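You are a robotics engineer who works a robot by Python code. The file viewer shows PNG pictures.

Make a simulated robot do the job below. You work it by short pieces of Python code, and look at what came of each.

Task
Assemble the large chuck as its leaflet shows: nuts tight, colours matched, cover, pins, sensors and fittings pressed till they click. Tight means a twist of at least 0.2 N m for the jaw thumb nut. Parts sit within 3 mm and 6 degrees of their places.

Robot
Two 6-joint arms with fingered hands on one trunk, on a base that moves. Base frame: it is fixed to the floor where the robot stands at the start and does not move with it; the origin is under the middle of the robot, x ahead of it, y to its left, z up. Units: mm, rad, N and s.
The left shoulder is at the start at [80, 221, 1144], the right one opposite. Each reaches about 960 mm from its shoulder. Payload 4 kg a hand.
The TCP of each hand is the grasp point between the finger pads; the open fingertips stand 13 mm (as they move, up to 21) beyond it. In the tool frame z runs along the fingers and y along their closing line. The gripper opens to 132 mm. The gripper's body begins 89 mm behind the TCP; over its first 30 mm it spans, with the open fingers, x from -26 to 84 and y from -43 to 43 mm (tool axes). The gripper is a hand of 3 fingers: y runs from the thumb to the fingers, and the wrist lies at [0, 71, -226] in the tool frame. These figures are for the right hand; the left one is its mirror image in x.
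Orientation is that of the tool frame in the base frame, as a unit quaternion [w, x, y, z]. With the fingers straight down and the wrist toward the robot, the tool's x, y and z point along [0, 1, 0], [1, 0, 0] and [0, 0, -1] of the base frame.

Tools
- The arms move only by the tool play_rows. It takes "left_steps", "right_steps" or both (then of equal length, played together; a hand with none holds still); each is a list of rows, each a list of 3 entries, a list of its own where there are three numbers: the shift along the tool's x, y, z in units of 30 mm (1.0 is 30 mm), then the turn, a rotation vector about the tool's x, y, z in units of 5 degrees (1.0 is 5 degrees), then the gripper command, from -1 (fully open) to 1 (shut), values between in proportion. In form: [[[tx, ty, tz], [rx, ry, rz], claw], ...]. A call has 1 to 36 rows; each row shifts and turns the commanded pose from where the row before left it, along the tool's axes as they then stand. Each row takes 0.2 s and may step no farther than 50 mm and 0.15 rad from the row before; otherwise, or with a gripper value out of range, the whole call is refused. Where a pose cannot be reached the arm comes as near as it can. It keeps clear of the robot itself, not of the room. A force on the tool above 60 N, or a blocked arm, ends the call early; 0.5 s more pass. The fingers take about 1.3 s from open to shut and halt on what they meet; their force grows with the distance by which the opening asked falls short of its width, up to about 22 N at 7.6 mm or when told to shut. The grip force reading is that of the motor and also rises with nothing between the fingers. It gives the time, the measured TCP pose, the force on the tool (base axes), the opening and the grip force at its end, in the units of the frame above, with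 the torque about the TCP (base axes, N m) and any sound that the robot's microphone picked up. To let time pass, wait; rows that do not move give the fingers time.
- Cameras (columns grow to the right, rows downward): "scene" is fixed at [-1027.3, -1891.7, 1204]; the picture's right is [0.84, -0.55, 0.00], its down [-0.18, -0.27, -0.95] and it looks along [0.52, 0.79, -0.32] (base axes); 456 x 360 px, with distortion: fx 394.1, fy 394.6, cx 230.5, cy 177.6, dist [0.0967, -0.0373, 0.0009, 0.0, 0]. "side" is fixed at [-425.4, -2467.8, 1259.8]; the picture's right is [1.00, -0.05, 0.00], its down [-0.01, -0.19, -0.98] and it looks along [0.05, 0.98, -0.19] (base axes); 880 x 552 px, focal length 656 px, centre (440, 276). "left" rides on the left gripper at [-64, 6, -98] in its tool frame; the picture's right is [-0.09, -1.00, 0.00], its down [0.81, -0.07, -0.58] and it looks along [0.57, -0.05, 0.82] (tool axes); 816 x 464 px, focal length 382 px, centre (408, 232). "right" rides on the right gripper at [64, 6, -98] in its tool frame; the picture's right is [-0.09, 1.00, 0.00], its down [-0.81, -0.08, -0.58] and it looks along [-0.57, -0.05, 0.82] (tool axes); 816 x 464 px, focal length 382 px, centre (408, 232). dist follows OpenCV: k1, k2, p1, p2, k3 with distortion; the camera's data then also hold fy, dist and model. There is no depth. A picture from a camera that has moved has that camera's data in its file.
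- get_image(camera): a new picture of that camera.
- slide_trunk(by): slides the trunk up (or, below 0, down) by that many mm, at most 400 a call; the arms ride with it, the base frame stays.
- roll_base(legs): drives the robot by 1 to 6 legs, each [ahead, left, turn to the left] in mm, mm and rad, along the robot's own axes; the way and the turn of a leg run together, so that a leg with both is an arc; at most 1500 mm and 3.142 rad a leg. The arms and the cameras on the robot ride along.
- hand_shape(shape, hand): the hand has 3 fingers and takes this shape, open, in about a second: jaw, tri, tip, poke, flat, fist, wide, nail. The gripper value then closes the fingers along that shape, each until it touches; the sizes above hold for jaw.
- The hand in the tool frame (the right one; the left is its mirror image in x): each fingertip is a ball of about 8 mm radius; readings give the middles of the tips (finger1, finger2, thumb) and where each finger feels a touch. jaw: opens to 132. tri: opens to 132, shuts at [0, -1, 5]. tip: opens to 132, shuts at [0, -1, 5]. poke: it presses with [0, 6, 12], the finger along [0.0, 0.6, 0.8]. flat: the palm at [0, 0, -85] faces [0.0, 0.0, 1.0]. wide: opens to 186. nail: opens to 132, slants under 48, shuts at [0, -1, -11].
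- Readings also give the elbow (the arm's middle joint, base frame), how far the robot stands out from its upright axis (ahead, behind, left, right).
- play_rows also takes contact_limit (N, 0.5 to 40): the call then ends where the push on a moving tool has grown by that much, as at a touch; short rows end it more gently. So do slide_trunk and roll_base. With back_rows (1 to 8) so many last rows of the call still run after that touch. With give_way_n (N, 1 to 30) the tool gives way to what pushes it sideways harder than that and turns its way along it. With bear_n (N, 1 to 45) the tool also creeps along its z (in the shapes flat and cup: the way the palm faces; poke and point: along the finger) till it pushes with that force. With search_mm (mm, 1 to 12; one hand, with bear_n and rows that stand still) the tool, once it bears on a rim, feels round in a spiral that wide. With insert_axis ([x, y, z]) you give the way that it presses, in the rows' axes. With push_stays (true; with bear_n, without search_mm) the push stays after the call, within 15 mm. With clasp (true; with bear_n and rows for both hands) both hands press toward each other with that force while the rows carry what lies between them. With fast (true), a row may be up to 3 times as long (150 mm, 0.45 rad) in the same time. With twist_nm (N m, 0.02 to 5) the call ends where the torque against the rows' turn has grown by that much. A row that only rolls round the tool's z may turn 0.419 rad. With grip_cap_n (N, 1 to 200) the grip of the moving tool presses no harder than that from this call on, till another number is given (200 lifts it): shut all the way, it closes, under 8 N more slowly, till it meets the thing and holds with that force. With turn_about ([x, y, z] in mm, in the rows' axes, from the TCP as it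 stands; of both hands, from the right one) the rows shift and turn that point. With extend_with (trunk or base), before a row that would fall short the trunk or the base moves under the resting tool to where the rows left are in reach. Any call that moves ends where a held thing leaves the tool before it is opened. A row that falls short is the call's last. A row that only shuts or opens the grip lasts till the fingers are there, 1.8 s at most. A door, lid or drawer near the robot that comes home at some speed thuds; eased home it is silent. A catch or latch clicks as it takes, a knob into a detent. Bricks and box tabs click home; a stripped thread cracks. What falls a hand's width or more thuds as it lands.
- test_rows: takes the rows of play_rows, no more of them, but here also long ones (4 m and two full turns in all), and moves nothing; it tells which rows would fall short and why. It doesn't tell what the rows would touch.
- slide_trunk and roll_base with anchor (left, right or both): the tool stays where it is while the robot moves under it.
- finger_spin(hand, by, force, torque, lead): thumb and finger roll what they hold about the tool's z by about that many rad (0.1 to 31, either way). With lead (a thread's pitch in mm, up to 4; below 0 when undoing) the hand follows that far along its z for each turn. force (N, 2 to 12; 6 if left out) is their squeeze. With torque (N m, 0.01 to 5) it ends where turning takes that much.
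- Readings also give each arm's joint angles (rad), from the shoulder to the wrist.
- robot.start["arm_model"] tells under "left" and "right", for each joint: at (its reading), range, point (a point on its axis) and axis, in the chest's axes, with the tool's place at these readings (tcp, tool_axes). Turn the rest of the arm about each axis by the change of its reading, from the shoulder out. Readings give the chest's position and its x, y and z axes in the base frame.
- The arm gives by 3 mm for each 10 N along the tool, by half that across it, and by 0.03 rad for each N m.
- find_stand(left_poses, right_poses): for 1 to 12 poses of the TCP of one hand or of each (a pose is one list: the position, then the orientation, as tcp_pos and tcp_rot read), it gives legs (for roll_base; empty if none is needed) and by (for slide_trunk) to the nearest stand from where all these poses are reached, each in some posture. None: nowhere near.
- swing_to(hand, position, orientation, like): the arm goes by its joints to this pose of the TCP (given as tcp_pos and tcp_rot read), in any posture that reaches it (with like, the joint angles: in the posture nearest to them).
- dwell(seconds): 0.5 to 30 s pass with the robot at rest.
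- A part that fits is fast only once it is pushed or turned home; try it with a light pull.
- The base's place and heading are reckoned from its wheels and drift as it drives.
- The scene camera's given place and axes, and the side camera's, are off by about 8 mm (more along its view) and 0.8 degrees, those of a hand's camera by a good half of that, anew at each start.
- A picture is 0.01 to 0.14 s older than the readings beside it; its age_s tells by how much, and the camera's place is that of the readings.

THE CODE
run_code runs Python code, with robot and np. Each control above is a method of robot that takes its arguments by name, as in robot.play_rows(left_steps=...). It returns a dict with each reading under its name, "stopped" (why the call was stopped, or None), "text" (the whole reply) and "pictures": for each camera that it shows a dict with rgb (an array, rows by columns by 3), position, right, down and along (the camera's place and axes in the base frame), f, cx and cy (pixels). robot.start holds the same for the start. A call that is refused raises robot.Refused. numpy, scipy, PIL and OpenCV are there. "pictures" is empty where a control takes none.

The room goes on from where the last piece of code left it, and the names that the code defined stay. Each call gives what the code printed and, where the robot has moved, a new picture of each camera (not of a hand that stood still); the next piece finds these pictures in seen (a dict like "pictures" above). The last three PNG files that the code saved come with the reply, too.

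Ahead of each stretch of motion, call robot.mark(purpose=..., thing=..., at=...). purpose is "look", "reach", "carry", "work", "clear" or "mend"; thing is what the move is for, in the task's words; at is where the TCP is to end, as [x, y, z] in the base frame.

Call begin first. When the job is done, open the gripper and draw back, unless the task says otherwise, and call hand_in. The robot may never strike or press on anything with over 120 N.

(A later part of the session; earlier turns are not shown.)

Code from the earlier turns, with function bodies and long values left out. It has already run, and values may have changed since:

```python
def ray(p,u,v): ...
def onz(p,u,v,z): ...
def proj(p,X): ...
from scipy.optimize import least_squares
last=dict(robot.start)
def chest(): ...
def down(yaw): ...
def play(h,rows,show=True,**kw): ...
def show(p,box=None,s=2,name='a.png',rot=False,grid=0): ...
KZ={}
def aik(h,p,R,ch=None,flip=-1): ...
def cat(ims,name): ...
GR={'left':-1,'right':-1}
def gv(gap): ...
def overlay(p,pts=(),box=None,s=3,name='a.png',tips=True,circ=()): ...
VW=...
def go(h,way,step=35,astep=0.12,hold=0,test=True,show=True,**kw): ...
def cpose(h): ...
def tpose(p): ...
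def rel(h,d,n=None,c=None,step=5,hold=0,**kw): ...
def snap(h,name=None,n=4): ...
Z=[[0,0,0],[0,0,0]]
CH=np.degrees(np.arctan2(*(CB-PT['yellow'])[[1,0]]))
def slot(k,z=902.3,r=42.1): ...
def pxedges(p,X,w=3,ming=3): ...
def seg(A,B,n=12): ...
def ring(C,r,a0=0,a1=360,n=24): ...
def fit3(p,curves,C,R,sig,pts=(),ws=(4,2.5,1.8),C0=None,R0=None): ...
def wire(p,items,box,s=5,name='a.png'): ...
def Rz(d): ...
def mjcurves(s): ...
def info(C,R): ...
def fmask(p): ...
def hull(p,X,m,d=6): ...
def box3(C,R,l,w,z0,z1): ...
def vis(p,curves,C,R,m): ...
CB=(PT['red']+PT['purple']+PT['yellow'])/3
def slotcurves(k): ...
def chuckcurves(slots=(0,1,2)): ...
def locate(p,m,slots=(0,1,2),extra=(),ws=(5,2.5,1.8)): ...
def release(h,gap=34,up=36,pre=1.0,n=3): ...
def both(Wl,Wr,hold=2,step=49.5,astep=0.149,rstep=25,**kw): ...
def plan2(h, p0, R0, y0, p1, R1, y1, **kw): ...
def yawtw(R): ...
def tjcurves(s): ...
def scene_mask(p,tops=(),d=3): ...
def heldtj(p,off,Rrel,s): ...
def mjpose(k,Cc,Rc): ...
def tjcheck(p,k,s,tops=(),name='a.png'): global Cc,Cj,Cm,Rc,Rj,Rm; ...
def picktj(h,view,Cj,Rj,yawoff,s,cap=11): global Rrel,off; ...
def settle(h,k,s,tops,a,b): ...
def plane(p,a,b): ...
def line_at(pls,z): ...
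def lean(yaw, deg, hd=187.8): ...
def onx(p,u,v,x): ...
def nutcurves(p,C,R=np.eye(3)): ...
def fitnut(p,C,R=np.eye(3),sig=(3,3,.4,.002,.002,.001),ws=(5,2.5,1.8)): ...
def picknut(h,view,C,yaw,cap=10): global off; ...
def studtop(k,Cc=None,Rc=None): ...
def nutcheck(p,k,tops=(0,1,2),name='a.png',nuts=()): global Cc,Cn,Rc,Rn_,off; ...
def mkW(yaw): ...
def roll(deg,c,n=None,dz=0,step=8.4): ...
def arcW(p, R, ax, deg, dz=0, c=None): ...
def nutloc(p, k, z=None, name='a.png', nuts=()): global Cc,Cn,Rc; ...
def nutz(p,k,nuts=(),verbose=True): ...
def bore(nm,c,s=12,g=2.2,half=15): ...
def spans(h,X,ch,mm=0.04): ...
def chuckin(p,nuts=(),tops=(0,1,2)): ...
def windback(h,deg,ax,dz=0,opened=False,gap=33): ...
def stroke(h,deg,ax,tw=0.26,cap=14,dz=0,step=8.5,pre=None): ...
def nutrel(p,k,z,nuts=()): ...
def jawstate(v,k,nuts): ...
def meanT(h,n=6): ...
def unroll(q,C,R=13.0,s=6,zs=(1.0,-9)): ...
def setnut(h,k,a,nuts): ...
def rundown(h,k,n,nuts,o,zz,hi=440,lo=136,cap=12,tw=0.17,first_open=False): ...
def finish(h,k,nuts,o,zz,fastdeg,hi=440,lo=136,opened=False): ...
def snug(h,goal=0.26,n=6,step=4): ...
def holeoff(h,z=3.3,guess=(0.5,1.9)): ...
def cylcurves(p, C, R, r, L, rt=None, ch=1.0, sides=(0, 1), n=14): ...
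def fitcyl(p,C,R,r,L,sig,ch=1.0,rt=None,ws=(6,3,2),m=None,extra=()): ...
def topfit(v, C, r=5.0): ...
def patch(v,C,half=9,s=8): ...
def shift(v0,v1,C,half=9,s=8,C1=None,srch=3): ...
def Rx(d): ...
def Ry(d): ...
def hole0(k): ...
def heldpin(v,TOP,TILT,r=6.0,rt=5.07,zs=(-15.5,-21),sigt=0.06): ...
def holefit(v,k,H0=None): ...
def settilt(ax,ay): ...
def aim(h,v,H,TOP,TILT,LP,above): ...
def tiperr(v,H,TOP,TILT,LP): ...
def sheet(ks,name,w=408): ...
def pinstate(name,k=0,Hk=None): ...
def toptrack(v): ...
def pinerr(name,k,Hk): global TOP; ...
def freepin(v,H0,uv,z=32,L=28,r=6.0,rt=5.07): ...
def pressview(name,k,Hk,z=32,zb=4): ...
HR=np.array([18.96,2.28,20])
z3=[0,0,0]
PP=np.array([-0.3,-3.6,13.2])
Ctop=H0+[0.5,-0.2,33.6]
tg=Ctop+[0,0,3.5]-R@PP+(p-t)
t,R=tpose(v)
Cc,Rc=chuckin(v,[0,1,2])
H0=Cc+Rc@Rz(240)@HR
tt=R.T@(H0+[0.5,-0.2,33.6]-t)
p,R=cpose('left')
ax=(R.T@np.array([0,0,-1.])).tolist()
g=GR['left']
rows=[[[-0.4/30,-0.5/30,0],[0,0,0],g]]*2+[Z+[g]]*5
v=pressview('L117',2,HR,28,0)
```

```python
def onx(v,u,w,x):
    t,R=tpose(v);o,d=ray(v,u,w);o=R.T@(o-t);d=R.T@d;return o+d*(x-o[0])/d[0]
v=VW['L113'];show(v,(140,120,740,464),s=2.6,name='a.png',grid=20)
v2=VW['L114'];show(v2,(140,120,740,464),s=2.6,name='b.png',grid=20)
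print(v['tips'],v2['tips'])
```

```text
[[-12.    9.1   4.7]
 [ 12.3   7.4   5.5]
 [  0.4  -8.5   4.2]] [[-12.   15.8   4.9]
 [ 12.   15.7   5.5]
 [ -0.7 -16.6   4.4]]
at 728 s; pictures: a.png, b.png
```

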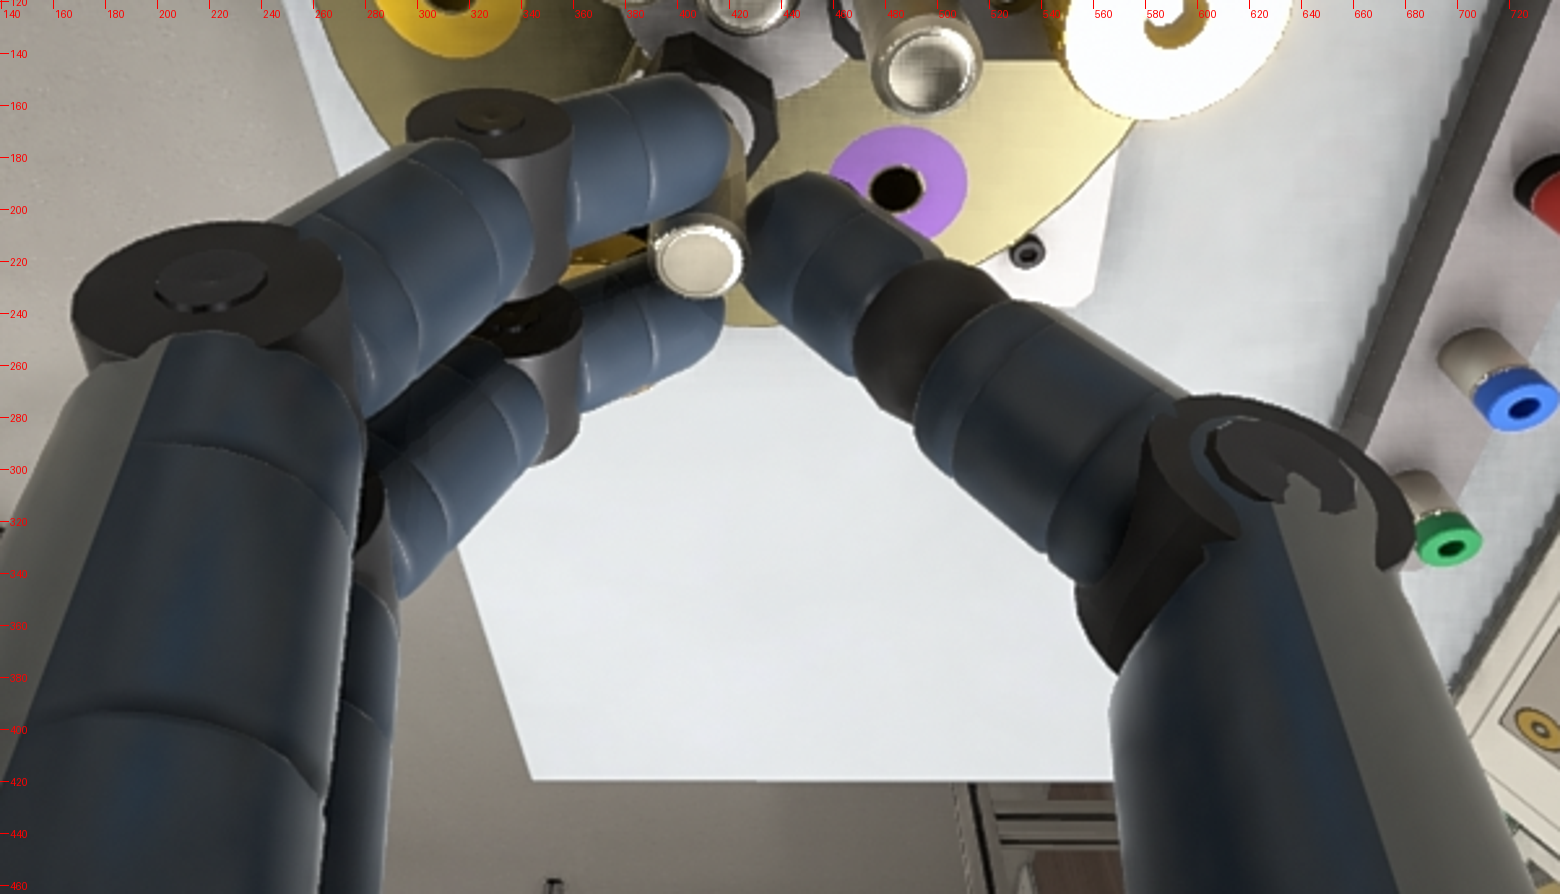

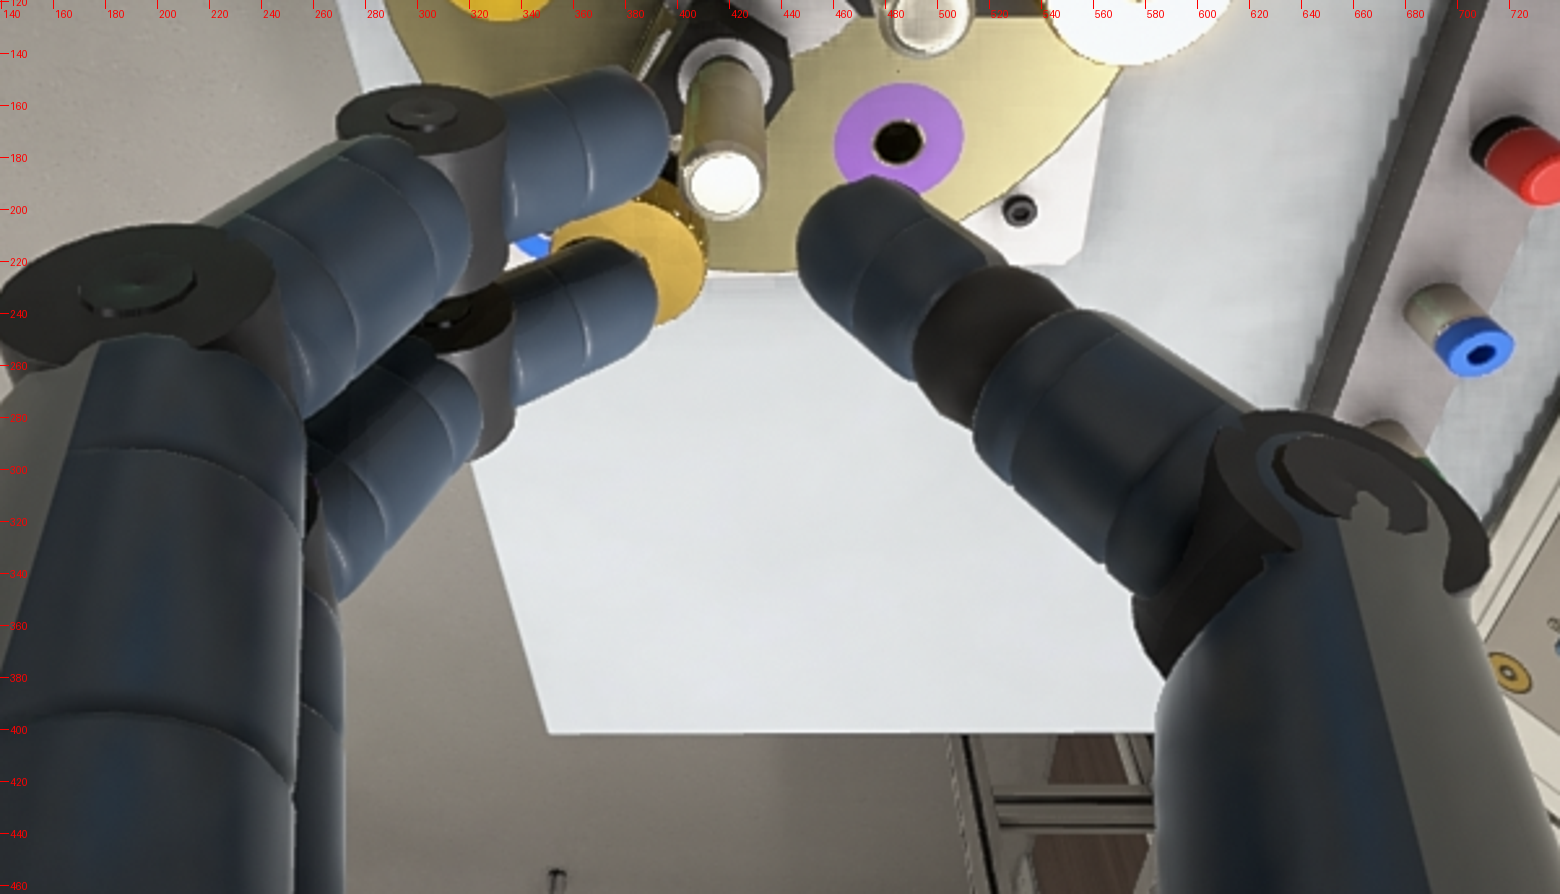

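```python
f=lambda a,b:(140+a/2.6-.5,120+b/2.6-.5)
for v,pp in ((VW['L113'],[(490,121),(513,320),(211,281),(932,342),(1282,462)]),(VW['L114'],[(422,116),(438,316),(137,285),(996,348),(1350,482)])):
    for w in (9,10,11):
        print(w,onx(v,*f(*pp[0]),-12-w).round(1),onx(v,*f(*pp[1]),12-w).round(1))
    print('mid',onx(v,*f(*pp[2]),-23.5).round(1),'thumb ball',onx(v,*f(*pp[3]),0).round(1),'thumb mid',onx(v,*f(*pp[4]),-12).round(1))
v=VW['L113'];t,R=tpose(v)
print('ball r',31/382*np.dot(t+R@onx(v,*f(932,342),0)-v['position'],v['along']))
print('distal hub r',np.linalg.norm(onx(v,*f(408,127),-21.5)-onx(v,*f(573,125),-21.5))/2,'mid hub r',np.linalg.norm(onx(v,*f(72,312),-23)-onx(v,*f(343,272),-23))/2)
ch=chest()
for n,X in (('purple',(707,-302,880)),('yellow',(701,-257,880)),('red',(713,-347,880)),('bluef',(719,-391,882)),('greenf',(724,-434,882))):
    print(n,[(h,spans(h,np.array(X,float),ch)) for h in ('left','right')])
```

```text
9 [-21.   26.2 -11.7] [  3.   24.5 -10.8]
10 [-22.   25.8 -13.7] [  2.   24.3 -12.1]
11 [-23.   25.4 -15.8] [  1.   24.  -13.4]
mid [-23.5  38.6 -44. ] thumb ball [  0.  -20.9 -12.7] thumb mid [-12.  -40.7 -41. ]
9 [-21.   32.5 -11.9] [  3.   32.5 -11.1]
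10 [-22.  32. -14.] [  2.   32.2 -12.4]
11 [-23.   31.4 -16. ] [  1.   31.8 -13.7]
mid [-23.5  42.9 -45. ] thumb ball [  0.  -27.9 -12.9] thumb mid [-12.  -45.3 -42.7]
ball r 8.687299252077013
distal hub r 7.479115258725393 mid hub r 8.097613040172124
purple [('left', [[112, 136], [145, 169]]), ('right', [[-150, 180], [195, 258]])]
yellow [('left', [[100, 136], [151, 205], [442, 457]]), ('right', [[-150, 186], [201, 258]])]
red [('left', []), ('right', [[-150, 174], [189, 258]])]
bluef [('left', []), ('right', [[-150, -27], [18, 168], [183, 258]])]
greenf [('left', []), ('right', [[-150, -48], [30, 165], [177, 258]])]
at 728 s; pictures: none, as the robot has not moved
```

```python
def handpts(gap):
    s=(gap-3)/13;P=[];Rr=[]
    chains=[[((x,8.3+7.5*s,5.5),8.5),((x,25+7.3*s,-11),9.3),((x,38.6+4.4*s,-44),11.5),((x,30,-90),11.5)] for x in (-12,12)]+[[((0,-8.7-7.7*s,5),8.5),((0,-20.9-7*s,-12.7),9.3),((0,-40.7-4.6*s,-41.5),12.5),((0,-32,-90),12.5)]]
    for ch_ in chains:
        for (a,ra),(b,rb) in zip(ch_[:-1],ch_[1:]):
            for u in np.linspace(0,1,10): P.append(np.array(a)*(1-u)+np.array(b)*u);Rr.append(ra*(1-u)+rb*u)
    return np.array(P),np.array(Rr)
def dcyl(P,c,r,top):
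    dr=np.hypot(P[:,0]-c[0],P[:,1]-c[1])-r;dz=P[:,2]-top
    return np.where((dr>0)&(dz>0),np.hypot(dr,dz),np.maximum(dr,dz))
RG={'red':np.array([559.4,-258.6,902.3]),'purple':np.array([570.1,-337.6,902.3]),'yellow':np.array([496.3,-307.4,902.3]),'green':np.array([475.7,-231.7,860.3]),'blue':np.array([497.1,-386.5,860.3])}
def clear(p,R,gap,skip=()):
    P,Rr=handpts(gap);W=p+P@R.T;out={}
    for k in range(3):
        Rk=Rz(CH+120*k);out['nut%d'%k]=(dcyl(W,CB+Rk@[50,0,0],13.2,934.5)-Rr).min();out['pin%d'%k]=(dcyl(W,CB+Rk@[19.4,2.1,0],6,950.5)-Rr).min()
        Q=(W-CB)@Rk;d=np.abs(Q-[37,1,10])-[28,11,10];out['jaw%d'%k]=(np.linalg.norm(np.maximum(d,0),axis=1)+np.minimum(d.max(1),0)-Rr).min()
    out['body']=(dcyl(W,CB,70,902.3)-Rr).min()
    for s in skip: out.pop(s)
    n=min(out,key=out.get);return round(out[n],1),n
for n in ('purple','yellow','red'):
    X=RG[n];print(n,[(h,spans(h,X+[0,0,22],ch)) for h in ('left','right')])
    print('  ',[(y,)+clear(X+[0,0,22.5]-down(y)@[0,4,0],down(y),13,('body',)) for y in range(0,360,10)])
for n in ('blue','green'):
    X=RG[n];print(n,[(h,spans(h,X+[0,0,25],ch)) for h in ('left','right')])
    print('  ',[(y,)+clear(X+[0,0,25]-down(y)@[0,4,0],down(y),14) for y in range(0,360,10)])
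```

```text
purple [('left', [[100, 121], [136, 253], [361, 457]]), ('right', [[-150, -57], [63, 177], [192, 258]])]
   [(0, np.float64(-2.5), 'nut2'), (10, np.float64(-3.9), 'nut2'), (20, np.float64(-3.3), 'nut2'), (30, np.float64(-2.2), 'nut0'), (40, np.float64(-3.2), 'nut0'), (50, np.float64(-2.0), 'nut0'), (60, np.float64(0.2), 'pin0'), (70, np.float64(-4.9), 'pin0'), (80, np.float64(-7.8), 'pin0'), (90, np.float64(-6.3), 'pin0'), (100, np.float64(-1.9), 'pin0'), (110, np.float64(-4.3), 'pin0'), (120, np.float64(-8.2), 'pin2'), (130, np.float64(-10.9), 'pin2'), (140, np.float64(-9.5), 'pin2'), (150, np.float64(-4.0), 'pin2'), (160, np.float64(-7.4), 'pin2'), (170, np.float64(-10.5), 'pin2'), (180, np.float64(-10.3), 'pin2'), (190, np.float64(-4.8), 'pin2'), (200, np.float64(-1.0), 'nut2'), (210, np.float64(-3.3), 'nut2'), (220, np.float64(-3.5), 'nut2'), (230, np.float64(-1.6), 'nut0'), (240, np.float64(-3.4), 'nut0'), (250, np.float64(-3.1), 'nut0'), (260, np.float64(-0.8), 'nut0'), (270, np.float64(-7.1), 'pin0'), (280, np.float64(-10.9), 'pin0'), (290, np.float64(-10.1), 'pin0'), (300, np.float64(-3.8), 'pin0'), (310, np.float64(-2.2), 'pin2'), (320, np.float64(-8.7), 'pin2'), (330, np.float64(-13.8), 'pin2'), (340, np.float64(-11.0), 'pin2'), (350, np.float64(-4.8), 'pin2')]
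yellow [('left', [[100, 115], [130, 271], [337, 457]]), ('right', [[-150, -51], [72, 186], [198, 258]])]
   [(0, np.float64(-7.9), 'pin1'), (10, np.float64(-10.6), 'pin1'), (20, np.float64(-9.5), 'pin1'), (30, np.float64(-4.0), 'pin1'), (40, np.float64(-7.1), 'pin1'), (50, np.float64(-10.3), 'pin1'), (60, np.float64(-10.2), 'pin1'), (70, np.float64(-4.9), 'pin1'), (80, np.float64(-0.7), 'nut1'), (90, np.float64(-3.0), 'nut1'), (100, np.float64(-3.2), 'nut1'), (110, np.float64(-1.7), 'nut2'), (120, np.float64(-3.5), 'nut2'), (130, np.float64(-3.3), 'nut2'), (140, np.float64(-1.1), 'nut2'), (150, np.float64(-6.9), 'pin2'), (160, np.float64(-10.9), 'pin2'), (170, np.float64(-10.3), 'pin2'), (180, np.float64(-4.1), 'pin2'), (190, np.float64(-2.0), 'pin1'), (200, np.float64(-8.6), 'pin1'), (210, np.float64(-13.8), 'pin1'), (220, np.float64(-11.0), 'pin1'), (230, np.float64(-5.0), 'pin1'), (240, np.float64(-2.3), 'nut1'), (250, np.float64(-3.7), 'nut1'), (260, np.float64(-3.0), 'nut1'), (270, np.float64(-2.3), 'nut2'), (280, np.float64(-3.3), 'nut2'), (290, np.float64(-2.2), 'nut2'), (300, np.float64(0.5), 'pin2'), (310, np.float64(-4.7), 'pin2'), (320, np.float64(-7.8), 'pin2'), (330, np.float64(-6.4), 'pin2'), (340, np.float64(-2.1), 'pin2'), (350, np.float64(-4.1), 'pin2')]
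red [('left', [[100, 124], [142, 280], [346, 457]]), ('right', [[-150, -42], [78, 189], [204, 258]])]
   [(0, np.float64(-3.6), 'nut1'), (10, np.float64(-3.3), 'nut1'), (20, np.float64(-1.0), 'nut1'), (30, np.float64(-7.1), 'pin1'), (40, np.float64(-10.9), 'pin1'), (50, np.float64(-10.4), 'pin1'), (60, np.float64(-4.1), 'pin1'), (70, np.float64(-1.9), 'pin0'), (80, np.float64(-8.5), 'pin0'), (90, np.float64(-13.8), 'pin0'), (100, np.float64(-11.2), 'pin0'), (110, np.float64(-5.1), 'pin0'), (120, np.float64(-2.3), 'nut0'), (130, np.float64(-3.8), 'nut0'), (140, np.float64(-3.2), 'nut0'), (150, np.float64(-2.5), 'nut1'), (160, np.float64(-3.4), 'nut1'), (170, np.float64(-2.2), 'nut1'), (180, np.float64(0.2), 'pin1'), (190, np.float64(-5.0), 'pin1'), (200, np.float64(-8.0), 'pin1'), (210, np.float64(-6.5), 'pin1'), (220, np.float64(-2.2), 'pin1'), (230, np.float64(-4.4), 'pin1'), (240, np.float64(-8.0), 'pin0'), (250, np.float64(-10.9), 'pin0'), (260, np.float64(-9.8), 'pin0'), (270, np.float64(-4.2), 'pin0'), (280, np.float64(-7.2), 'pin0'), (290, np.float64(-10.4), 'pin0'), (300, np.float64(-10.3), 'pin0'), (310, np.float64(-5.1), 'pin0'), (320, np.float64(-0.8), 'jaw0'), (330, np.float64(-3.1), 'nut0'), (340, np.float64(-3.4), 'nut0'), (350, np.float64(-1.9), 'nut1')]
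blue [('left', [[100, 112], [124, 214], [382, 457]]), ('right', [[-150, -54], [42, 168], [180, 258]])]
   [(0, np.float64(-4.6), 'body'), (10, np.float64(-8.3), 'body'), (20, np.float64(-11.8), 'jaw2'), (30, np.float64(-15.1), 'nut2'), (40, np.float64(-16.7), 'nut2'), (50, np.float64(-13.8), 'nut2'), (60, np.float64(-12.3), 'jaw2'), (70, np.float64(-16.7), 'nut2'), (80, np.float64(-16.3), 'nut2'), (90, np.float64(-12.4), 'body'), (100, np.float64(-11.9), 'body'), (110, np.float64(-9.8), 'body'), (120, np.float64(-6.5), 'body'), (130, np.float64(-2.0), 'body'), (140, np.float64(3.1), 'body'), (150, np.float64(6.2), 'body'), (160, np.float64(8.4), 'body'), (170, np.float64(10.9), 'body'), (180, np.float64(6.1), 'body'), (190, np.float64(0.3), 'body'), (200, np.float64(-5.0), 'body'), (210, np.float64(-8.7), 'body'), (220, np.float64(-13.9), 'jaw2'), (230, np.float64(-20.2), 'nut2'), (240, np.float64(-22.2), 'nut2'), (250, np.float64(-14.4), 'nut2'), (260, np.float64(-11.5), 'body'), (270, np.float64(-10.4), 'body'), (280, np.float64(-6.9), 'body'), (290, np.float64(-2.2), 'body'), (300, np.float64(3.5), 'body'), (310, np.float64(9.5), 'body'), (320, np.float64(9.5), 'body'), (330, np.float64(7.2), 'body'), (340, np.float64(4.9), 'body'), (350, np.float64(0.2), 'body')]
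green [('left', [[100, 118], [133, 274], [337, 457]]), ('right', [[-144, -18], [75, 204], [216, 258]])]
   [(0, np.float64(-10.7), 'body'), (10, np.float64(-7.5), 'body'), (20, np.float64(-3.2), 'body'), (30, np.float64(1.9), 'body'), (40, np.float64(5.4), 'body'), (50, np.float64(7.6), 'body'), (60, np.float64(10.0), 'body'), (70, np.float64(6.6), 'body'), (80, np.float64(0.7), 'body'), (90, np.float64(-4.7), 'body'), (100, np.float64(-8.5), 'body'), (110, np.float64(-10.8), 'body'), (120, np.float64(-12.8), 'body'), (130, np.float64(-17.2), 'nut1'), (140, np.float64(-23.1), 'nut1'), (150, np.float64(-17.2), 'nut1'), (160, np.float64(-10.8), 'body'), (170, np.float64(-7.7), 'body'), (180, np.float64(-3.4), 'body'), (190, np.float64(2.2), 'body'), (200, np.float64(8.1), 'body'), (210, np.float64(9.4), 'body'), (220, np.float64(7.0), 'body'), (230, np.float64(4.8), 'body'), (240, np.float64(0.5), 'body'), (250, np.float64(-4.4), 'body'), (260, np.float64(-8.2), 'body'), (270, np.float64(-11.5), 'body'), (280, np.float64(-12.4), 'body'), (290, np.float64(-14.0), 'jaw1'), (300, np.float64(-16.7), 'nut1'), (310, np.float64(-16.2), 'nut1'), (320, np.float64(-11.9), 'body'), (330, np.float64(-16.2), 'nut1'), (340, np.float64(-16.7), 'nut1'), (350, np.float64(-14.0), 'jaw1')]
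at 728 s; pictures: none, as the robot has not moved
```

```python
def best(n,h,gap,zt,leans=(-6,-3,0,3,6),skip=('body',)):
    X=RG[n]+[0,0,zt];res=[]
    for y in range(0,360,3):
        for ly in leans:
            R=down(y)@Ry(ly);p=X-R@[0,4.5,1];c=clear(p,R,gap,skip);res.append((c[0],y,ly,c[1]))
    res.sort(reverse=True);out=[]
    for c,y,ly,w in res:
        R=down(y)@Ry(ly);q,m=aik(h,X,R,ch)
        if m>0.05 and q[3]>0.25 and not any(abs(y-o[1])<8 and (ly==0)==(o[2]==0) for o in out): out.append((float(c),y,ly,w,round(float(m),2)))
        if len(out)>=7: break
    return out
print(Ry(10))
for n,h in (('yellow','left'),('yellow','right'),('purple','right'),('red','right')):
    print(n,h,best(n,h,10,22));print('   level',best(n,h,10,22,(0,)))
```

```text
[[ 0.985  0.     0.174]
 [ 0.     1.     0.   ]
 [-0.174  0.     0.985]]
yellow left [(1.4, 78, -6, 'pin1', 0.94), (0.9, 81, 0, 'pin1', 0.88), (0.7, 108, -6, 'nut2', 0.2), (0.5, 270, 6, 'nut2', 0.05), (0.3, 342, -3, 'pin2', 0.07), (0.1, 87, -6, 'nut1', 0.75), (-0.0, 342, 0, 'nut2', 0.07)]
   level [(0.9, 81, 0, 'pin1', 0.88), (-0.0, 342, 0, 'nut2', 0.07), (-0.0, 186, 0, 'pin2', 0.71), (-0.3, 267, 0, 'nut1', 0.06), (-0.4, 108, 0, 'nut1', 0.27), (-0.5, 237, 0, 'pin1', 0.23), (-0.6, 138, 0, 'nut2', 0.27)]
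yellow right [(2.6, 300, 6, 'nut2', 0.19), (1.6, 297, 0, 'nut2', 0.16), (1.4, 78, -6, 'pin1', 0.14), (0.9, 81, 0, 'pin1', 0.12), (0.7, 108, -6, 'nut2', 0.47), (0.5, 291, 6, 'nut2', 0.28), (0.5, 270, 6, 'nut2', 0.54)]
   level [(1.6, 297, 0, 'nut2', 0.16), (0.9, 81, 0, 'pin1', 0.12), (-0.0, 186, 0, 'pin2', 0.05), (-0.3, 288, 0, 'nut2', 0.25), (-0.3, 267, 0, 'nut1', 0.48), (-0.4, 108, 0, 'nut1', 0.39), (-0.5, 237, 0, 'pin1', 0.67)]
purple right [(1.3, 198, -6, 'pin2', 0.38), (0.8, 201, 0, 'nut2', 0.37), (0.6, 228, -6, 'nut2', 0.77), (0.5, 99, -6, 'pin0', 0.47), (0.2, 102, 0, 'nut0', 0.43), (0.0, 261, -3, 'nut0', 0.44), (-0.1, 207, -6, 'nut2', 0.58)]
   level [(0.8, 201, 0, 'nut2', 0.37), (0.2, 102, 0, 'nut0', 0.43), (-0.4, 258, 0, 'nut0', 0.51), (-0.7, 228, 0, 'nut2', 0.8), (-1.0, 210, 0, 'nut2', 0.6), (-1.2, 63, 0, 'pin0', 0.05), (-1.6, 219, 0, 'nut2', 0.78)]
red right [(2.6, 180, 6, 'nut1', 0.46), (1.7, 177, 0, 'nut1', 0.46), (0.5, 171, 6, 'nut1', 0.65), (0.3, 219, -6, 'pin1', 0.54), (0.3, 150, 6, 'nut1', 0.73), (-0.0, 222, 0, 'nut1', 0.55), (-0.4, 168, 0, 'nut1', 0.67)]
   level [(1.7, 177, 0, 'nut1', 0.46), (-0.0, 222, 0, 'nut1', 0.55), (-0.4, 168, 0, 'nut1', 0.67), (-0.6, 147, 0, 'nut0', 0.79), (-0.7, 117, 0, 'pin0', 0.44), (-0.9, 318, 0, 'pin0', 0.06), (-1.4, 159, 0, 'nut1', 0.8)]
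at 728 s; pictures: none, as the robot has not moved
```

```python
def handpts(gap):
    s=(gap-3)/13;P=[];Rr=[]
    chains=[[((x,8.3+7.5*s,5.5),8.2),((x,25+7.3*s,-11),8.7),((x,38.6+4.4*s,-44),10.5),((x,30,-90),11.5)] for x in (-12,12)]+[[((0,-8.7-7.7*s,5),8.2),((0,-20.9-7*s,-12.7),8.9),((0,-40.7-4.6*s,-41.5),10.8),((0,-32,-90),12.5)]]
    for ch_ in chains:
        for (a,ra),(b,rb) in zip(ch_[:-1],ch_[1:]):
            for u in np.linspace(0,1,14): P.append(np.array(a)*(1-u)+np.array(b)*u);Rr.append(ra*(1-u)+rb*u)
    return np.array(P),np.array(Rr)
X=RG['yellow']+[0,0,22]
for y in list(range(72,147,3))+[183,186,189]+list(range(231,310,3)):
    R=down(y);p=X-R@[0,4.5,1];print(y,clear(p,R,4,('body',)),clear(p+[0,0,1],R,10,('body',)))
```

```text
72 (np.float64(-2.9), 'pin1') (np.float64(-3.1), 'pin1')
75 (np.float64(-1.6), 'pin1') (np.float64(-1.5), 'pin1')
78 (np.float64(-0.2), 'pin1') (np.float64(0.1), 'pin1')
81 (np.float64(1.3), 'pin1') (np.float64(1.6), 'pin1')
84 (np.float64(2.7), 'pin1') (np.float64(1.2), 'nut1')
87 (np.float64(3.2), 'nut1') (np.float64(0.6), 'nut1')
90 (np.float64(2.7), 'nut1') (np.float64(0.1), 'nut1')
93 (np.float64(2.3), 'nut1') (np.float64(-0.2), 'nut1')
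96 (np.float64(2.1), 'nut1') (np.float64(-0.4), 'nut1')
99 (np.float64(1.9), 'nut1') (np.float64(-0.4), 'nut1')
102 (np.float64(2.0), 'nut1') (np.float64(-0.3), 'nut1')
105 (np.float64(2.1), 'nut1') (np.float64(0.0), 'nut1')
108 (np.float64(2.4), 'nut1') (np.float64(0.5), 'nut1')
111 (np.float64(1.7), 'nut2') (np.float64(-0.0), 'nut2')
114 (np.float64(1.2), 'nut2') (np.float64(-0.6), 'nut2')
117 (np.float64(0.8), 'nut2') (np.float64(-1.1), 'nut2')
120 (np.float64(0.6), 'nut2') (np.float64(-1.4), 'nut2')
123 (np.float64(0.5), 'nut2') (np.float64(-1.5), 'nut2')
126 (np.float64(0.5), 'nut2') (np.float64(-1.5), 'nut2')
129 (np.float64(0.6), 'nut2') (np.float64(-1.3), 'nut2')
132 (np.float64(0.9), 'nut2') (np.float64(-0.9), 'nut2')
135 (np.float64(1.4), 'nut2') (np.float64(-0.4), 'nut2')
138 (np.float64(2.0), 'nut2') (np.float64(0.2), 'nut2')
141 (np.float64(0.5), 'pin2') (np.float64(0.2), 'pin2')
144 (np.float64(-1.3), 'pin2') (np.float64(-1.7), 'pin2')
183 (np.float64(-0.5), 'pin2') (np.float64(-0.9), 'pin2')
186 (np.float64(1.1), 'pin1') (np.float64(1.0), 'pin2')
189 (np.float64(-0.7), 'pin1') (np.float64(-0.5), 'pin1')
231 (np.float64(-3.5), 'pin1') (np.float64(-3.4), 'pin1')
234 (np.float64(-1.6), 'pin1') (np.float64(-1.5), 'pin1')
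237 (np.float64(0.2), 'pin1') (np.float64(0.4), 'pin1')
240 (np.float64(1.5), 'nut1') (np.float64(-0.3), 'nut1')
243 (np.float64(1.0), 'nut1') (np.float64(-0.9), 'nut1')
246 (np.float64(0.7), 'nut1') (np.float64(-1.2), 'nut1')
249 (np.float64(0.5), 'nut1') (np.float64(-1.5), 'nut1')
252 (np.float64(0.4), 'nut1') (np.float64(-1.5), 'nut1')
255 (np.float64(0.5), 'nut1') (np.float64(-1.4), 'nut1')
258 (np.float64(0.7), 'nut1') (np.float64(-1.2), 'nut1')
261 (np.float64(1.1), 'nut1') (np.float64(-0.8), 'nut1')
264 (np.float64(1.6), 'nut1') (np.float64(-0.2), 'nut1')
267 (np.float64(2.2), 'nut1') (np.float64(0.5), 'nut1')
270 (np.float64(2.2), 'nut2') (np.float64(0.1), 'nut2')
273 (np.float64(2.0), 'nut2') (np.float64(-0.2), 'nut2')
276 (np.float64(2.0), 'nut2') (np.float64(-0.4), 'nut2')
279 (np.float64(2.1), 'nut2') (np.float64(-0.4), 'nut2')
282 (np.float64(2.3), 'nut2') (np.float64(-0.2), 'nut2')
285 (np.float64(2.6), 'nut2') (np.float64(0.1), 'nut2')
288 (np.float64(3.1), 'nut2') (np.float64(0.5), 'nut2')
291 (np.float64(3.7), 'nut2') (np.float64(1.1), 'nut2')
294 (np.float64(4.4), 'pin2') (np.float64(1.8), 'nut2')
297 (np.float64(3.0), 'pin2') (np.float64(2.6), 'nut2')
300 (np.float64(1.7), 'pin2') (np.float64(1.5), 'pin2')
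303 (np.float64(0.5), 'pin2') (np.float64(-0.0), 'pin2')
306 (np.float64(-0.6), 'pin2') (np.float64(-1.4), 'pin2')
309 (np.float64(-1.5), 'pin2') (np.float64(-2.6), 'pin2')
at 728 s; pictures: none, as the robot has not moved
```

```python
print(KZ['right']['rg'].tolist(),last['trunk travel left (down, up)'])
for n,zt,ys in (('purple',22,(40,48,54,60,66)),('green',25,(50,60,70,76,195,200,204)),('yellow',22,(87,96,105)),('red',22,(165,172)),('blue',25,(155,165))):
    for y in ys:
        q,m=aik('right',RG[n]+[0,0,zt]-down(y)@[0,4.5,0],down(y),ch);print(n,y,q.round(2),round(m,2))
for dz in (-40,-80,-120):
    c2=(ch[0]+[0,0,dz],ch[1]);print(dz,[(n,spans('right',X,c2)) for n,X in (('purple',RG['purple']+[0,0,22]),('green',RG['green']+[0,0,25]))])
for y in (150,157,165):
    print('left purple',y,aik('left',np.array([707,-302,880.])-down(y)@[0,4.5,0],down(y),ch))
```

```text
[[-1.8675, 1.8675], [-1.15192, 2.16421], [0.0, 0.0], [0.03491, 2.56563], [-2.86234, 2.86234], [-2.00713, 2.00713], [-3.00197, 3.00197]] [-833.0, 7.0]
purple 40 [-0.17  0.01  0.    1.5  -0.39 -2.11 -0.63] -0.1
purple 48 [-0.19 -0.    0.    1.52 -0.46 -2.06 -0.75] -0.05
purple 54 [-0.2  -0.01  0.    1.53 -0.5  -2.02 -0.84] -0.01
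purple 60 [-0.22 -0.03  0.    1.54 -0.54 -1.97 -0.93] 0.03
purple 66 [-0.23 -0.04  0.    1.56 -0.58 -1.93 -1.02] 0.08
green 50 [-0.57 -0.11  0.    1.52 -0.22 -2.07 -0.34] -0.07
green 60 [-0.61 -0.12  0.    1.53 -0.31 -2.04 -0.49] -0.03
green 70 [-0.64 -0.14  0.    1.54 -0.4  -1.99 -0.64] 0.02
green 76 [-0.66 -0.15  0.    1.55 -0.44 -1.95 -0.72] 0.06
green 195 [-0.58 -0.44  0.    1.78 -0.32 -0.7  -2.65] 0.35
green 200 [-0.55 -0.44  0.    1.78 -0.21 -0.66 -2.82] 0.18
green 204 [-0.53 -0.44  0.    1.78 -0.12 -0.65 -2.97] 0.04
yellow 87 [-0.43 -0.25  0.    1.76 -0.63 -1.82 -1.15] 0.18
yellow 96 [-0.44 -0.28  0.    1.78 -0.66 -1.74 -1.26] 0.27
yellow 105 [-0.46 -0.3   0.    1.8  -0.68 -1.64 -1.38] 0.37
red 165 [-0.44 -0.26  0.    1.77 -0.51 -1.   -2.28] 0.73
red 172 [-0.41 -0.28  0.    1.78 -0.43 -0.93 -2.43] 0.57
blue 155 [-0.   -0.45  0.    1.79 -0.42 -0.73 -2.47] 0.53
blue 165 [ 0.06 -0.46  0.    1.79 -0.22 -0.66 -2.81] 0.19
-40 [('purple', [[-150, -66], [75, 177], [192, 258]]), ('green', [[-144, -33], [90, 201], [216, 258]])]
-80 [('purple', [[-150, -75], [84, 174], [192, 258]]), ('green', [[-144, -45], [102, 201], [216, 258]])]
-120 [('purple', [[-150, -84], [93, 174], [192, 258]]), ('green', [[-144, -54], [111, 201], [216, 258]])]
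left purple 150 (array([-0.713,  0.651,  0.   ,  0.407, -0.323, -0.387, -2.694]), 0.30771194375719535)
left purple 157 (array([-0.728,  0.677,  0.   ,  0.357, -0.534, -0.414, -2.392]), 0.32166386751834497)
left purple 165 (None, -9)
at 728 s; pictures: none, as the robot has not moved
```

```python
v=VW['L112']
for n,uv in (('purple',(790,109)),('red',(745,195)),('bluef',(716,264)),('greenf',(692,318))):
    print(n,onz(v,*uv,879.3 if 'f' not in n else 882.3).round(1))
show(v,(660,70,816,340),s=4,name='a.png',grid=20)
show(VW['L110'],(350,380,420,464),s=10,name='b.png',grid=10)
```

```text
purple [ 703.7 -300.   879.3]
red [ 708.3 -344.   879.3]
bluef [ 714.1 -387.3  882.3]
greenf [ 721.9 -431.6  882.3]
at 728 s; pictures: a.png, b.png
```

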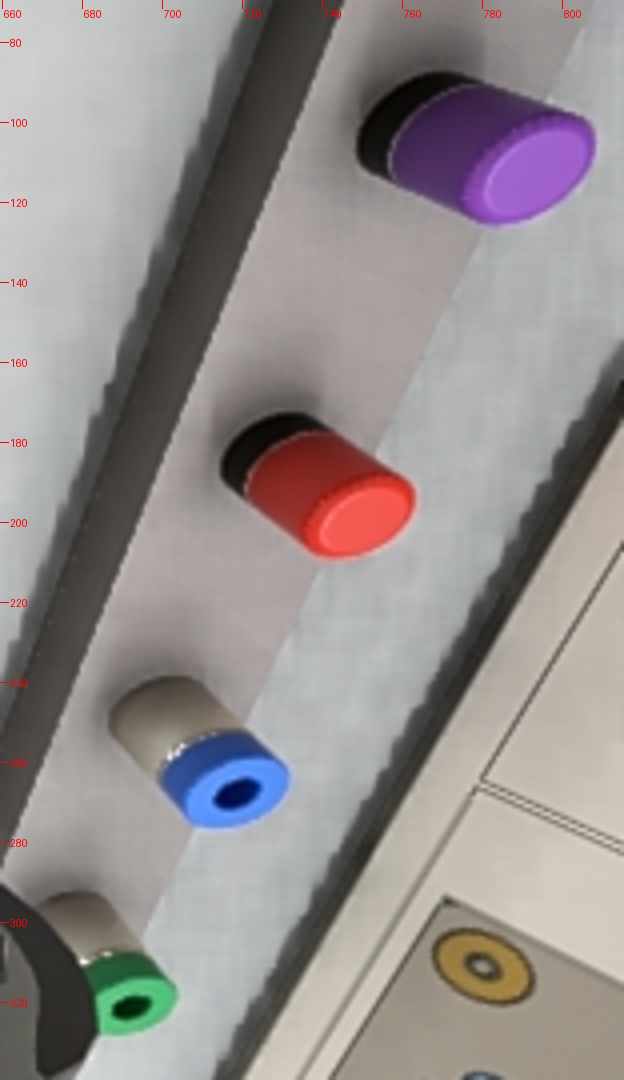

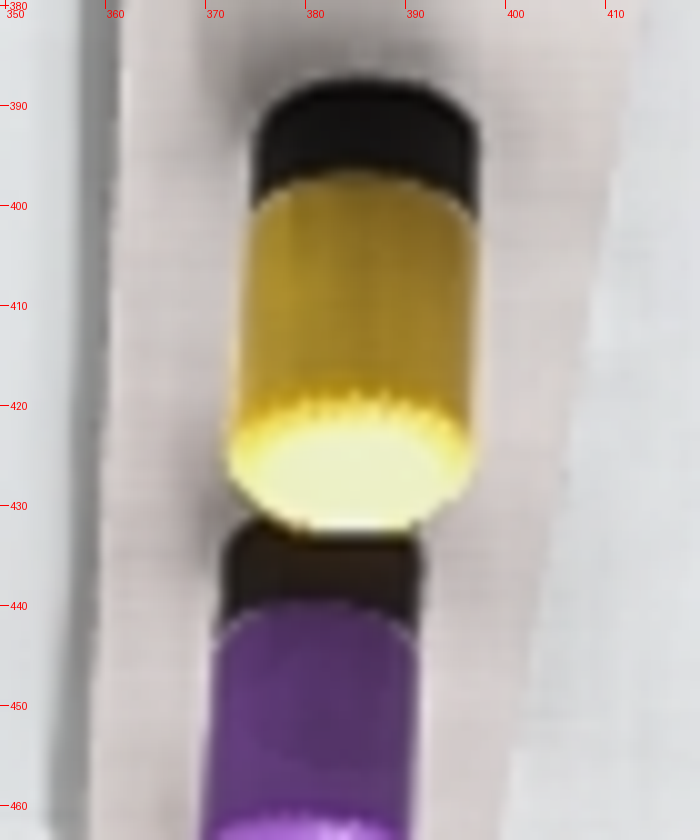

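```python
p,R=cpose('left');B=np.array([0,0,7.5]);pr,Rr_=cpose('right')
PS=np.array([705.5,-301.8,879.0]);Rg=down(58);SOFF=np.array([0,4.0,0.8]);tg=PS-Rg@SOFF+[0,0,19]
robot.mark(purpose='reach',thing='purple sensor',at=(tg-[0,0,19]).round(1).tolist())
Wl=[(p+[0,0,13],R,None,13),(p+[-3,14,26]+B,R,gv(30),26),(np.array([470,60,1010.])+B,down(200),gv(30),45)]
m=pr*0.3+tg*0.7;m[2]=950
Wr=[(pr,Rr_,None,30),(pr+[0,0,0.01],Rr_,None,30),(m,Rg,gv(24),42),(tg+[-6,-8,14],Rg,gv(24),35),(tg,Rg,gv(24),10)]
r=both(Wl,Wr,hold=1,rstep=42)
v=snap('right','R36');show(v,s=2,name='a.png');print(proj(v,PS))
```

```text
19 rows
t=732.3 left [ 468.5   62.7 1012. ] yaw 200.0 z [-0.009  0.005] F [0.0, 0.4, -0.5] T [0.02, -0.02, 0.01] gap 30.0 gf 0.1 stopped: None
t=732.3 right [ 702.3 -302.9  898.7] yaw 58.0 z [ 0.001 -0.   ] F [1.3, -0.3, 0.3] T [-0.01, 0.06, 0.03] gap 24.6 gf 0.0 stopped: None
[439.569 188.105]
at 732 s; pictures: scene, right, left, side, a.png
```

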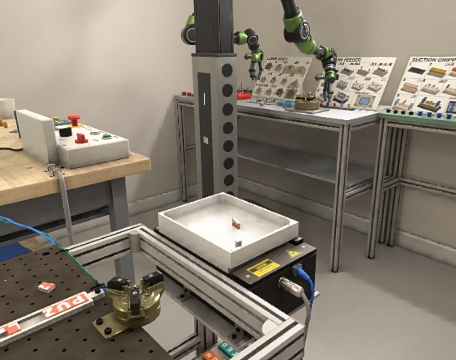

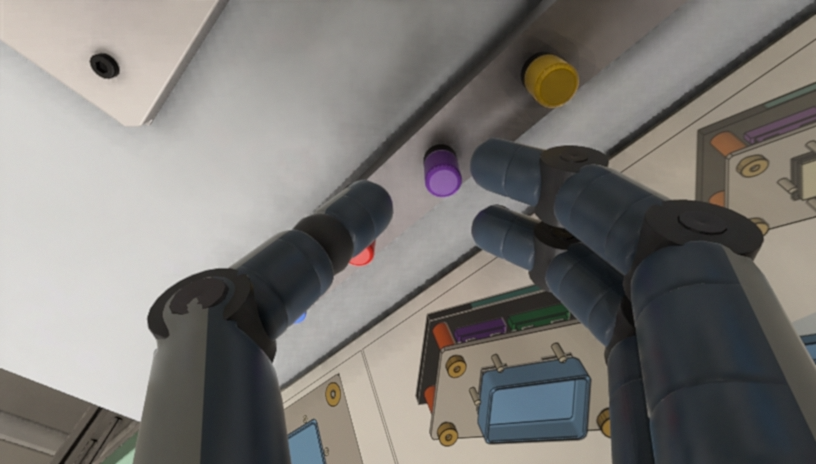

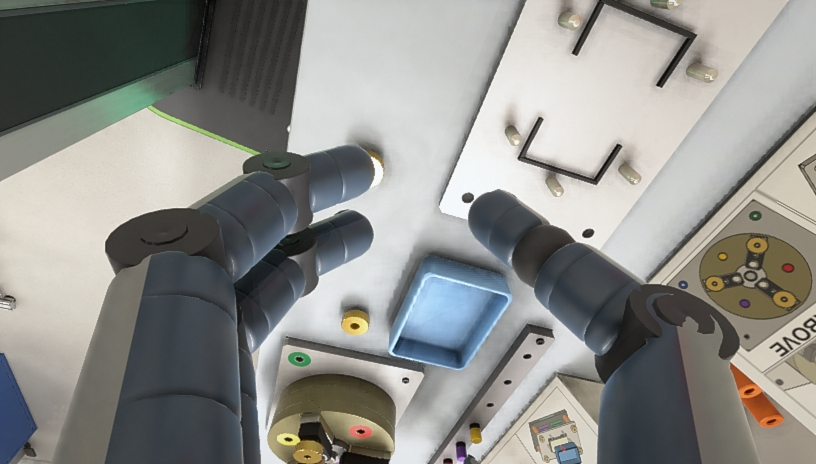

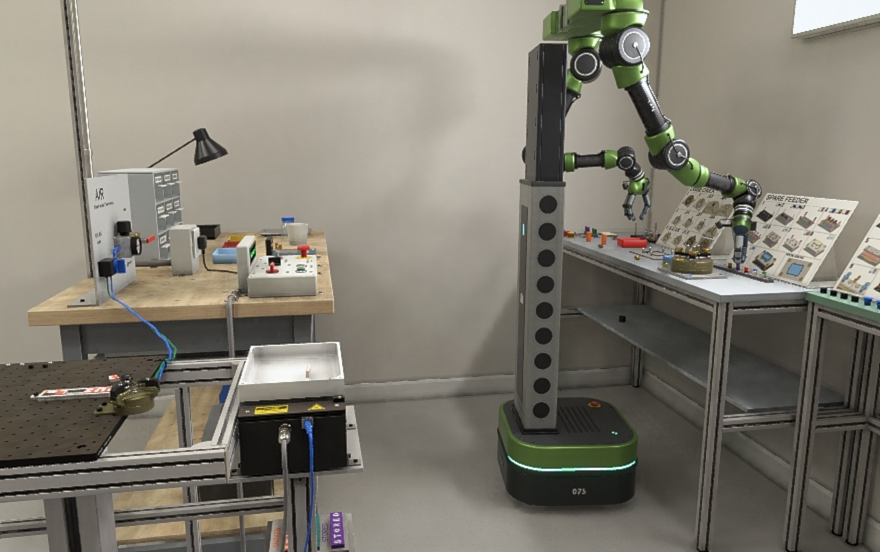

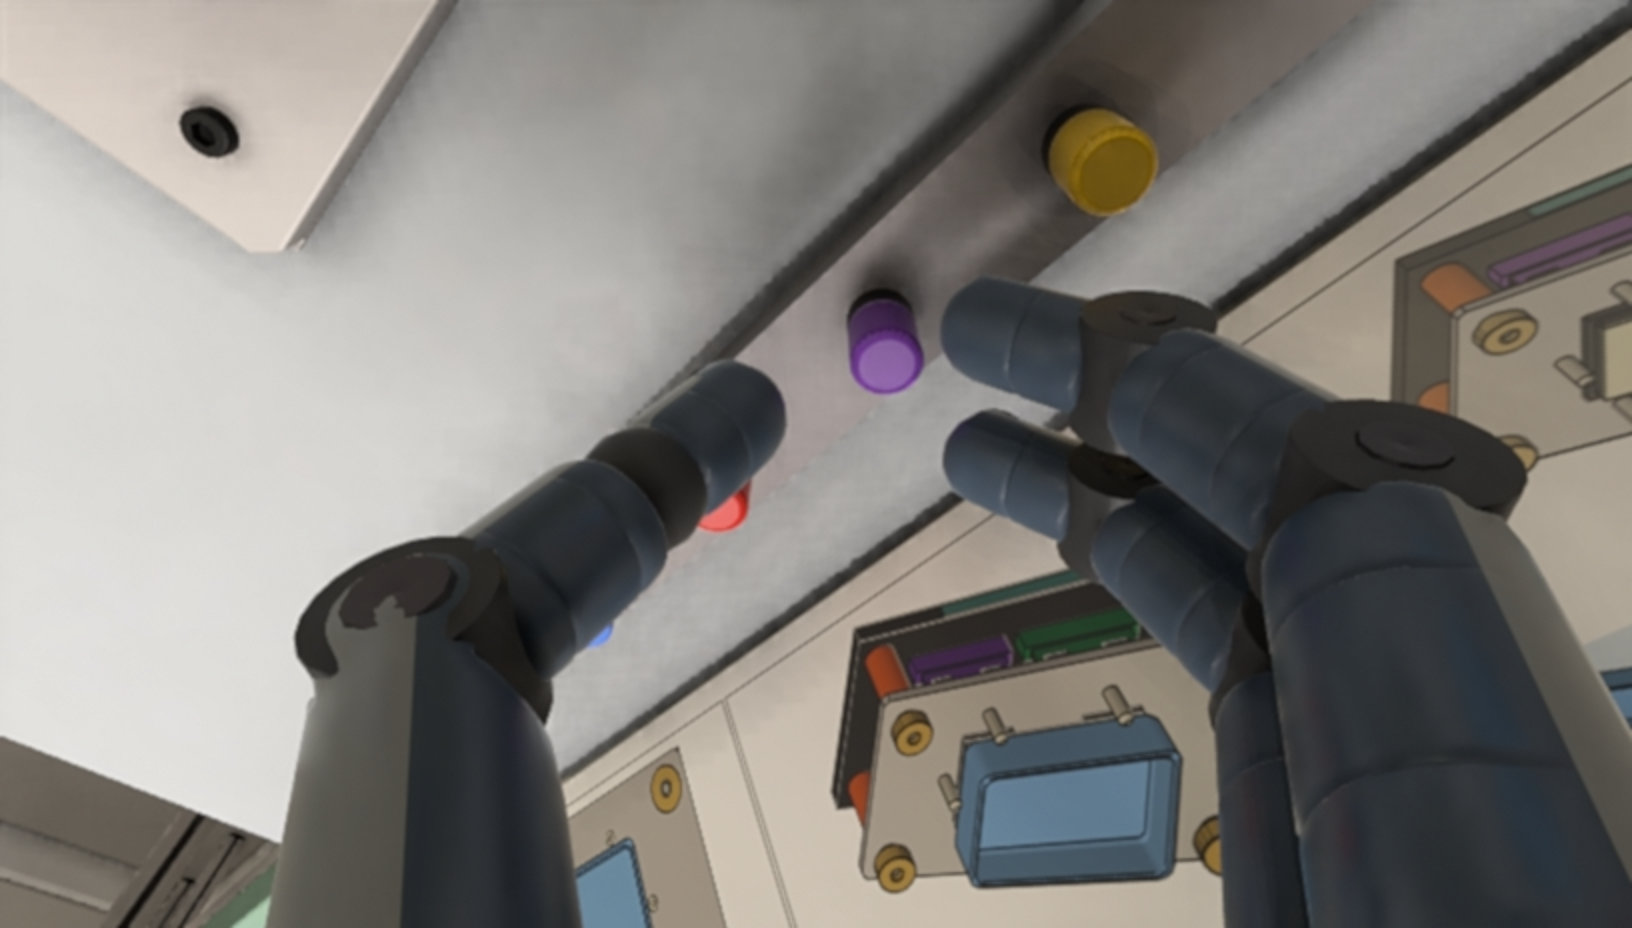

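```python
def senscurves(p,C,R,r,L,hb,rt,ch=1.2):
    cs=cylcurves(p,C,R,r,L,rt=r-ch*0.55,ch=ch,n=10)
    d=R.T@(p['position']-C);A=np.degrees(np.arctan2(d[1],d[0]))
    cs=cs[:3]+[ring([0,0,-L+hb],r,A-65,A+65,20),ring([0,0,0],rt,n=40)];return cs
def fitshape(items,x0,zb=862.3):
    # items: (view, xy guess)
    x=np.r_[x0,np.ravel([it[1] for it in items])]
    for w in (4,2.5,1.6):
        E=[]
        def cv(x,i):
            C=np.r_[x[4+2*i:6+2*i],zb+x[1]];return [C+c for c in senscurves(items[i][0],C,np.eye(3),*x[:4])]
        for i,(p,_) in enumerate(items): E.append([pxedges(p,c,w) for c in cv(x,i)])
        def f(x): return np.concatenate([((proj(items[i][0],c)-e[0])*e[1]).sum(1)[e[2]] for i in range(len(items)) for c,e in zip(cv(x,i),E[i])])
        s=least_squares(f,x,loss='soft_l1',f_scale=0.4);x=s.x
    return x,np.median(np.abs(s.fun))
vr=VW['R36']
its=[(vr,onz(vr,443,182,879.3)[:2]),(vr,onz(vr,557,86,879.3)[:2]),(VW['L112'],onz(VW['L112'],792.5,111,879.3)[:2]),(VW['L112'],onz(VW['L112'],748,198,879.3)[:2]),(VW['L109'],onz(VW['L109'],390,396,879.3)[:2])]
for sel in ([0,1],[2,3],[4],[0,1,2,3,4]):
    x,e=fitshape([its[i] for i in sel],[6.5,17,5,5.2]);print(sel,x.round(2),round(e,2))
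ims=[]
for i,(p,_) in enumerate(its[:4]):
    C=np.r_[x[4+2*i:6+2*i],862.3+x[1]];u=proj(p,C-[0,0,8]).astype(int)
    ims.append(wire(p,[(senscurves(p,C,np.eye(3),*x[:4]),C,np.eye(3),'cyan')],(u[0]-36,u[1]-36,u[0]+36,u[1]+36),s=6,name=None))
cat(ims,'a.png')
```

```text
[0, 1] [   6.68   14.75    0.01    5.48  705.62 -300.23  699.17 -254.03] 0.24
[2, 3] [   6.36   18.87    5.28    5.32  704.73 -301.14  711.06 -345.64] 0.16
[4] [   6.31   18.27    5.55    6.4   699.21 -257.27] 0.19
[0, 1, 2, 3, 4] [   6.42   18.92    5.26    5.32  703.55 -299.19  697.31 -254.68  704.76 -301.16  711.08 -345.66  699.22 -257.49] 0.21
at 732 s; pictures: a.png
```

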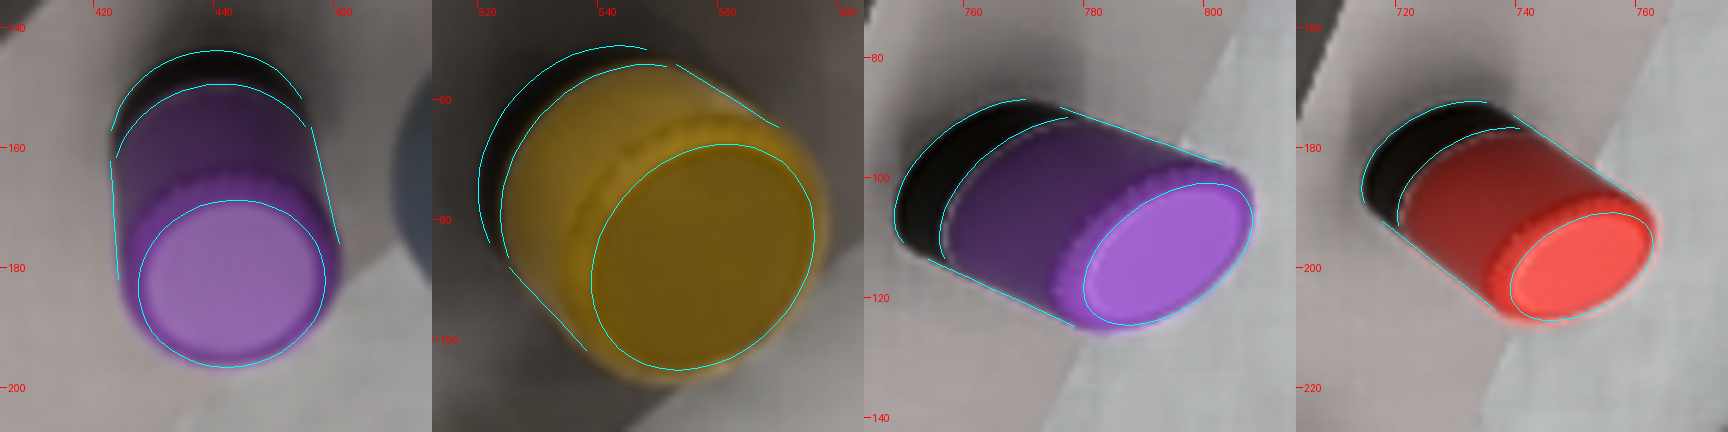

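```python
SR,SL,SH,ST=6.45,19.0,5.4,5.1
def fitsens(v,C,R=None,sig=(3,3,.4,.01,.01,.001),ws=(4,2.5,1.6),shape=None):
    R=np.eye(3) if R is None else R;m=fmask(v);C0,R0=C.copy(),R.copy()
    for w in ws:
        cs=vis(v,(shape or (lambda v,C,R:senscurves(v,C,R,SR,SL,SH,ST)))(v,C,R),C,R,m);C,R,e=fit3(v,cs,C,R,np.array(sig),ws=(w,),C0=C0,R0=R0)
    return C,R,e,cs
v=VW['R36'];t,R=tpose(v);C=np.array([703.6,-299.2,881.0]);print((R.T@(C-t)).round(2))
SOFF=np.array([0,3.8,0.8]);d=R.T@(C-t)-SOFF
r=rel('right',d,n=3,hold=1,c=gv(17))
v=snap('right','R37');t,R=tpose(v);print((R.T@(C-t)).round(2))
wire(v,[(senscurves(v,C,np.eye(3),SR,SL,SH,ST),C,np.eye(3),'cyan')],(370,140,510,260),s=7)
print(v['tips'])
```

```text
[ 0.87  3.87 17.66]
t=733.6 right [ 703.  -303.4  881.4] yaw 58.0 z [ 0. -0.] F [0.1, -0.2, 0.3] T [0.02, 0.0, 0.02] gap 17.8 gf 0.0 stopped: None
[1.68 3.91 0.41]
[[ 12.4  16.3   4.9]
 [-12.2  16.8   4.5]
 [ -0.1 -17.3   3.8]]
at 734 s; pictures: scene, right, side, a.png
```

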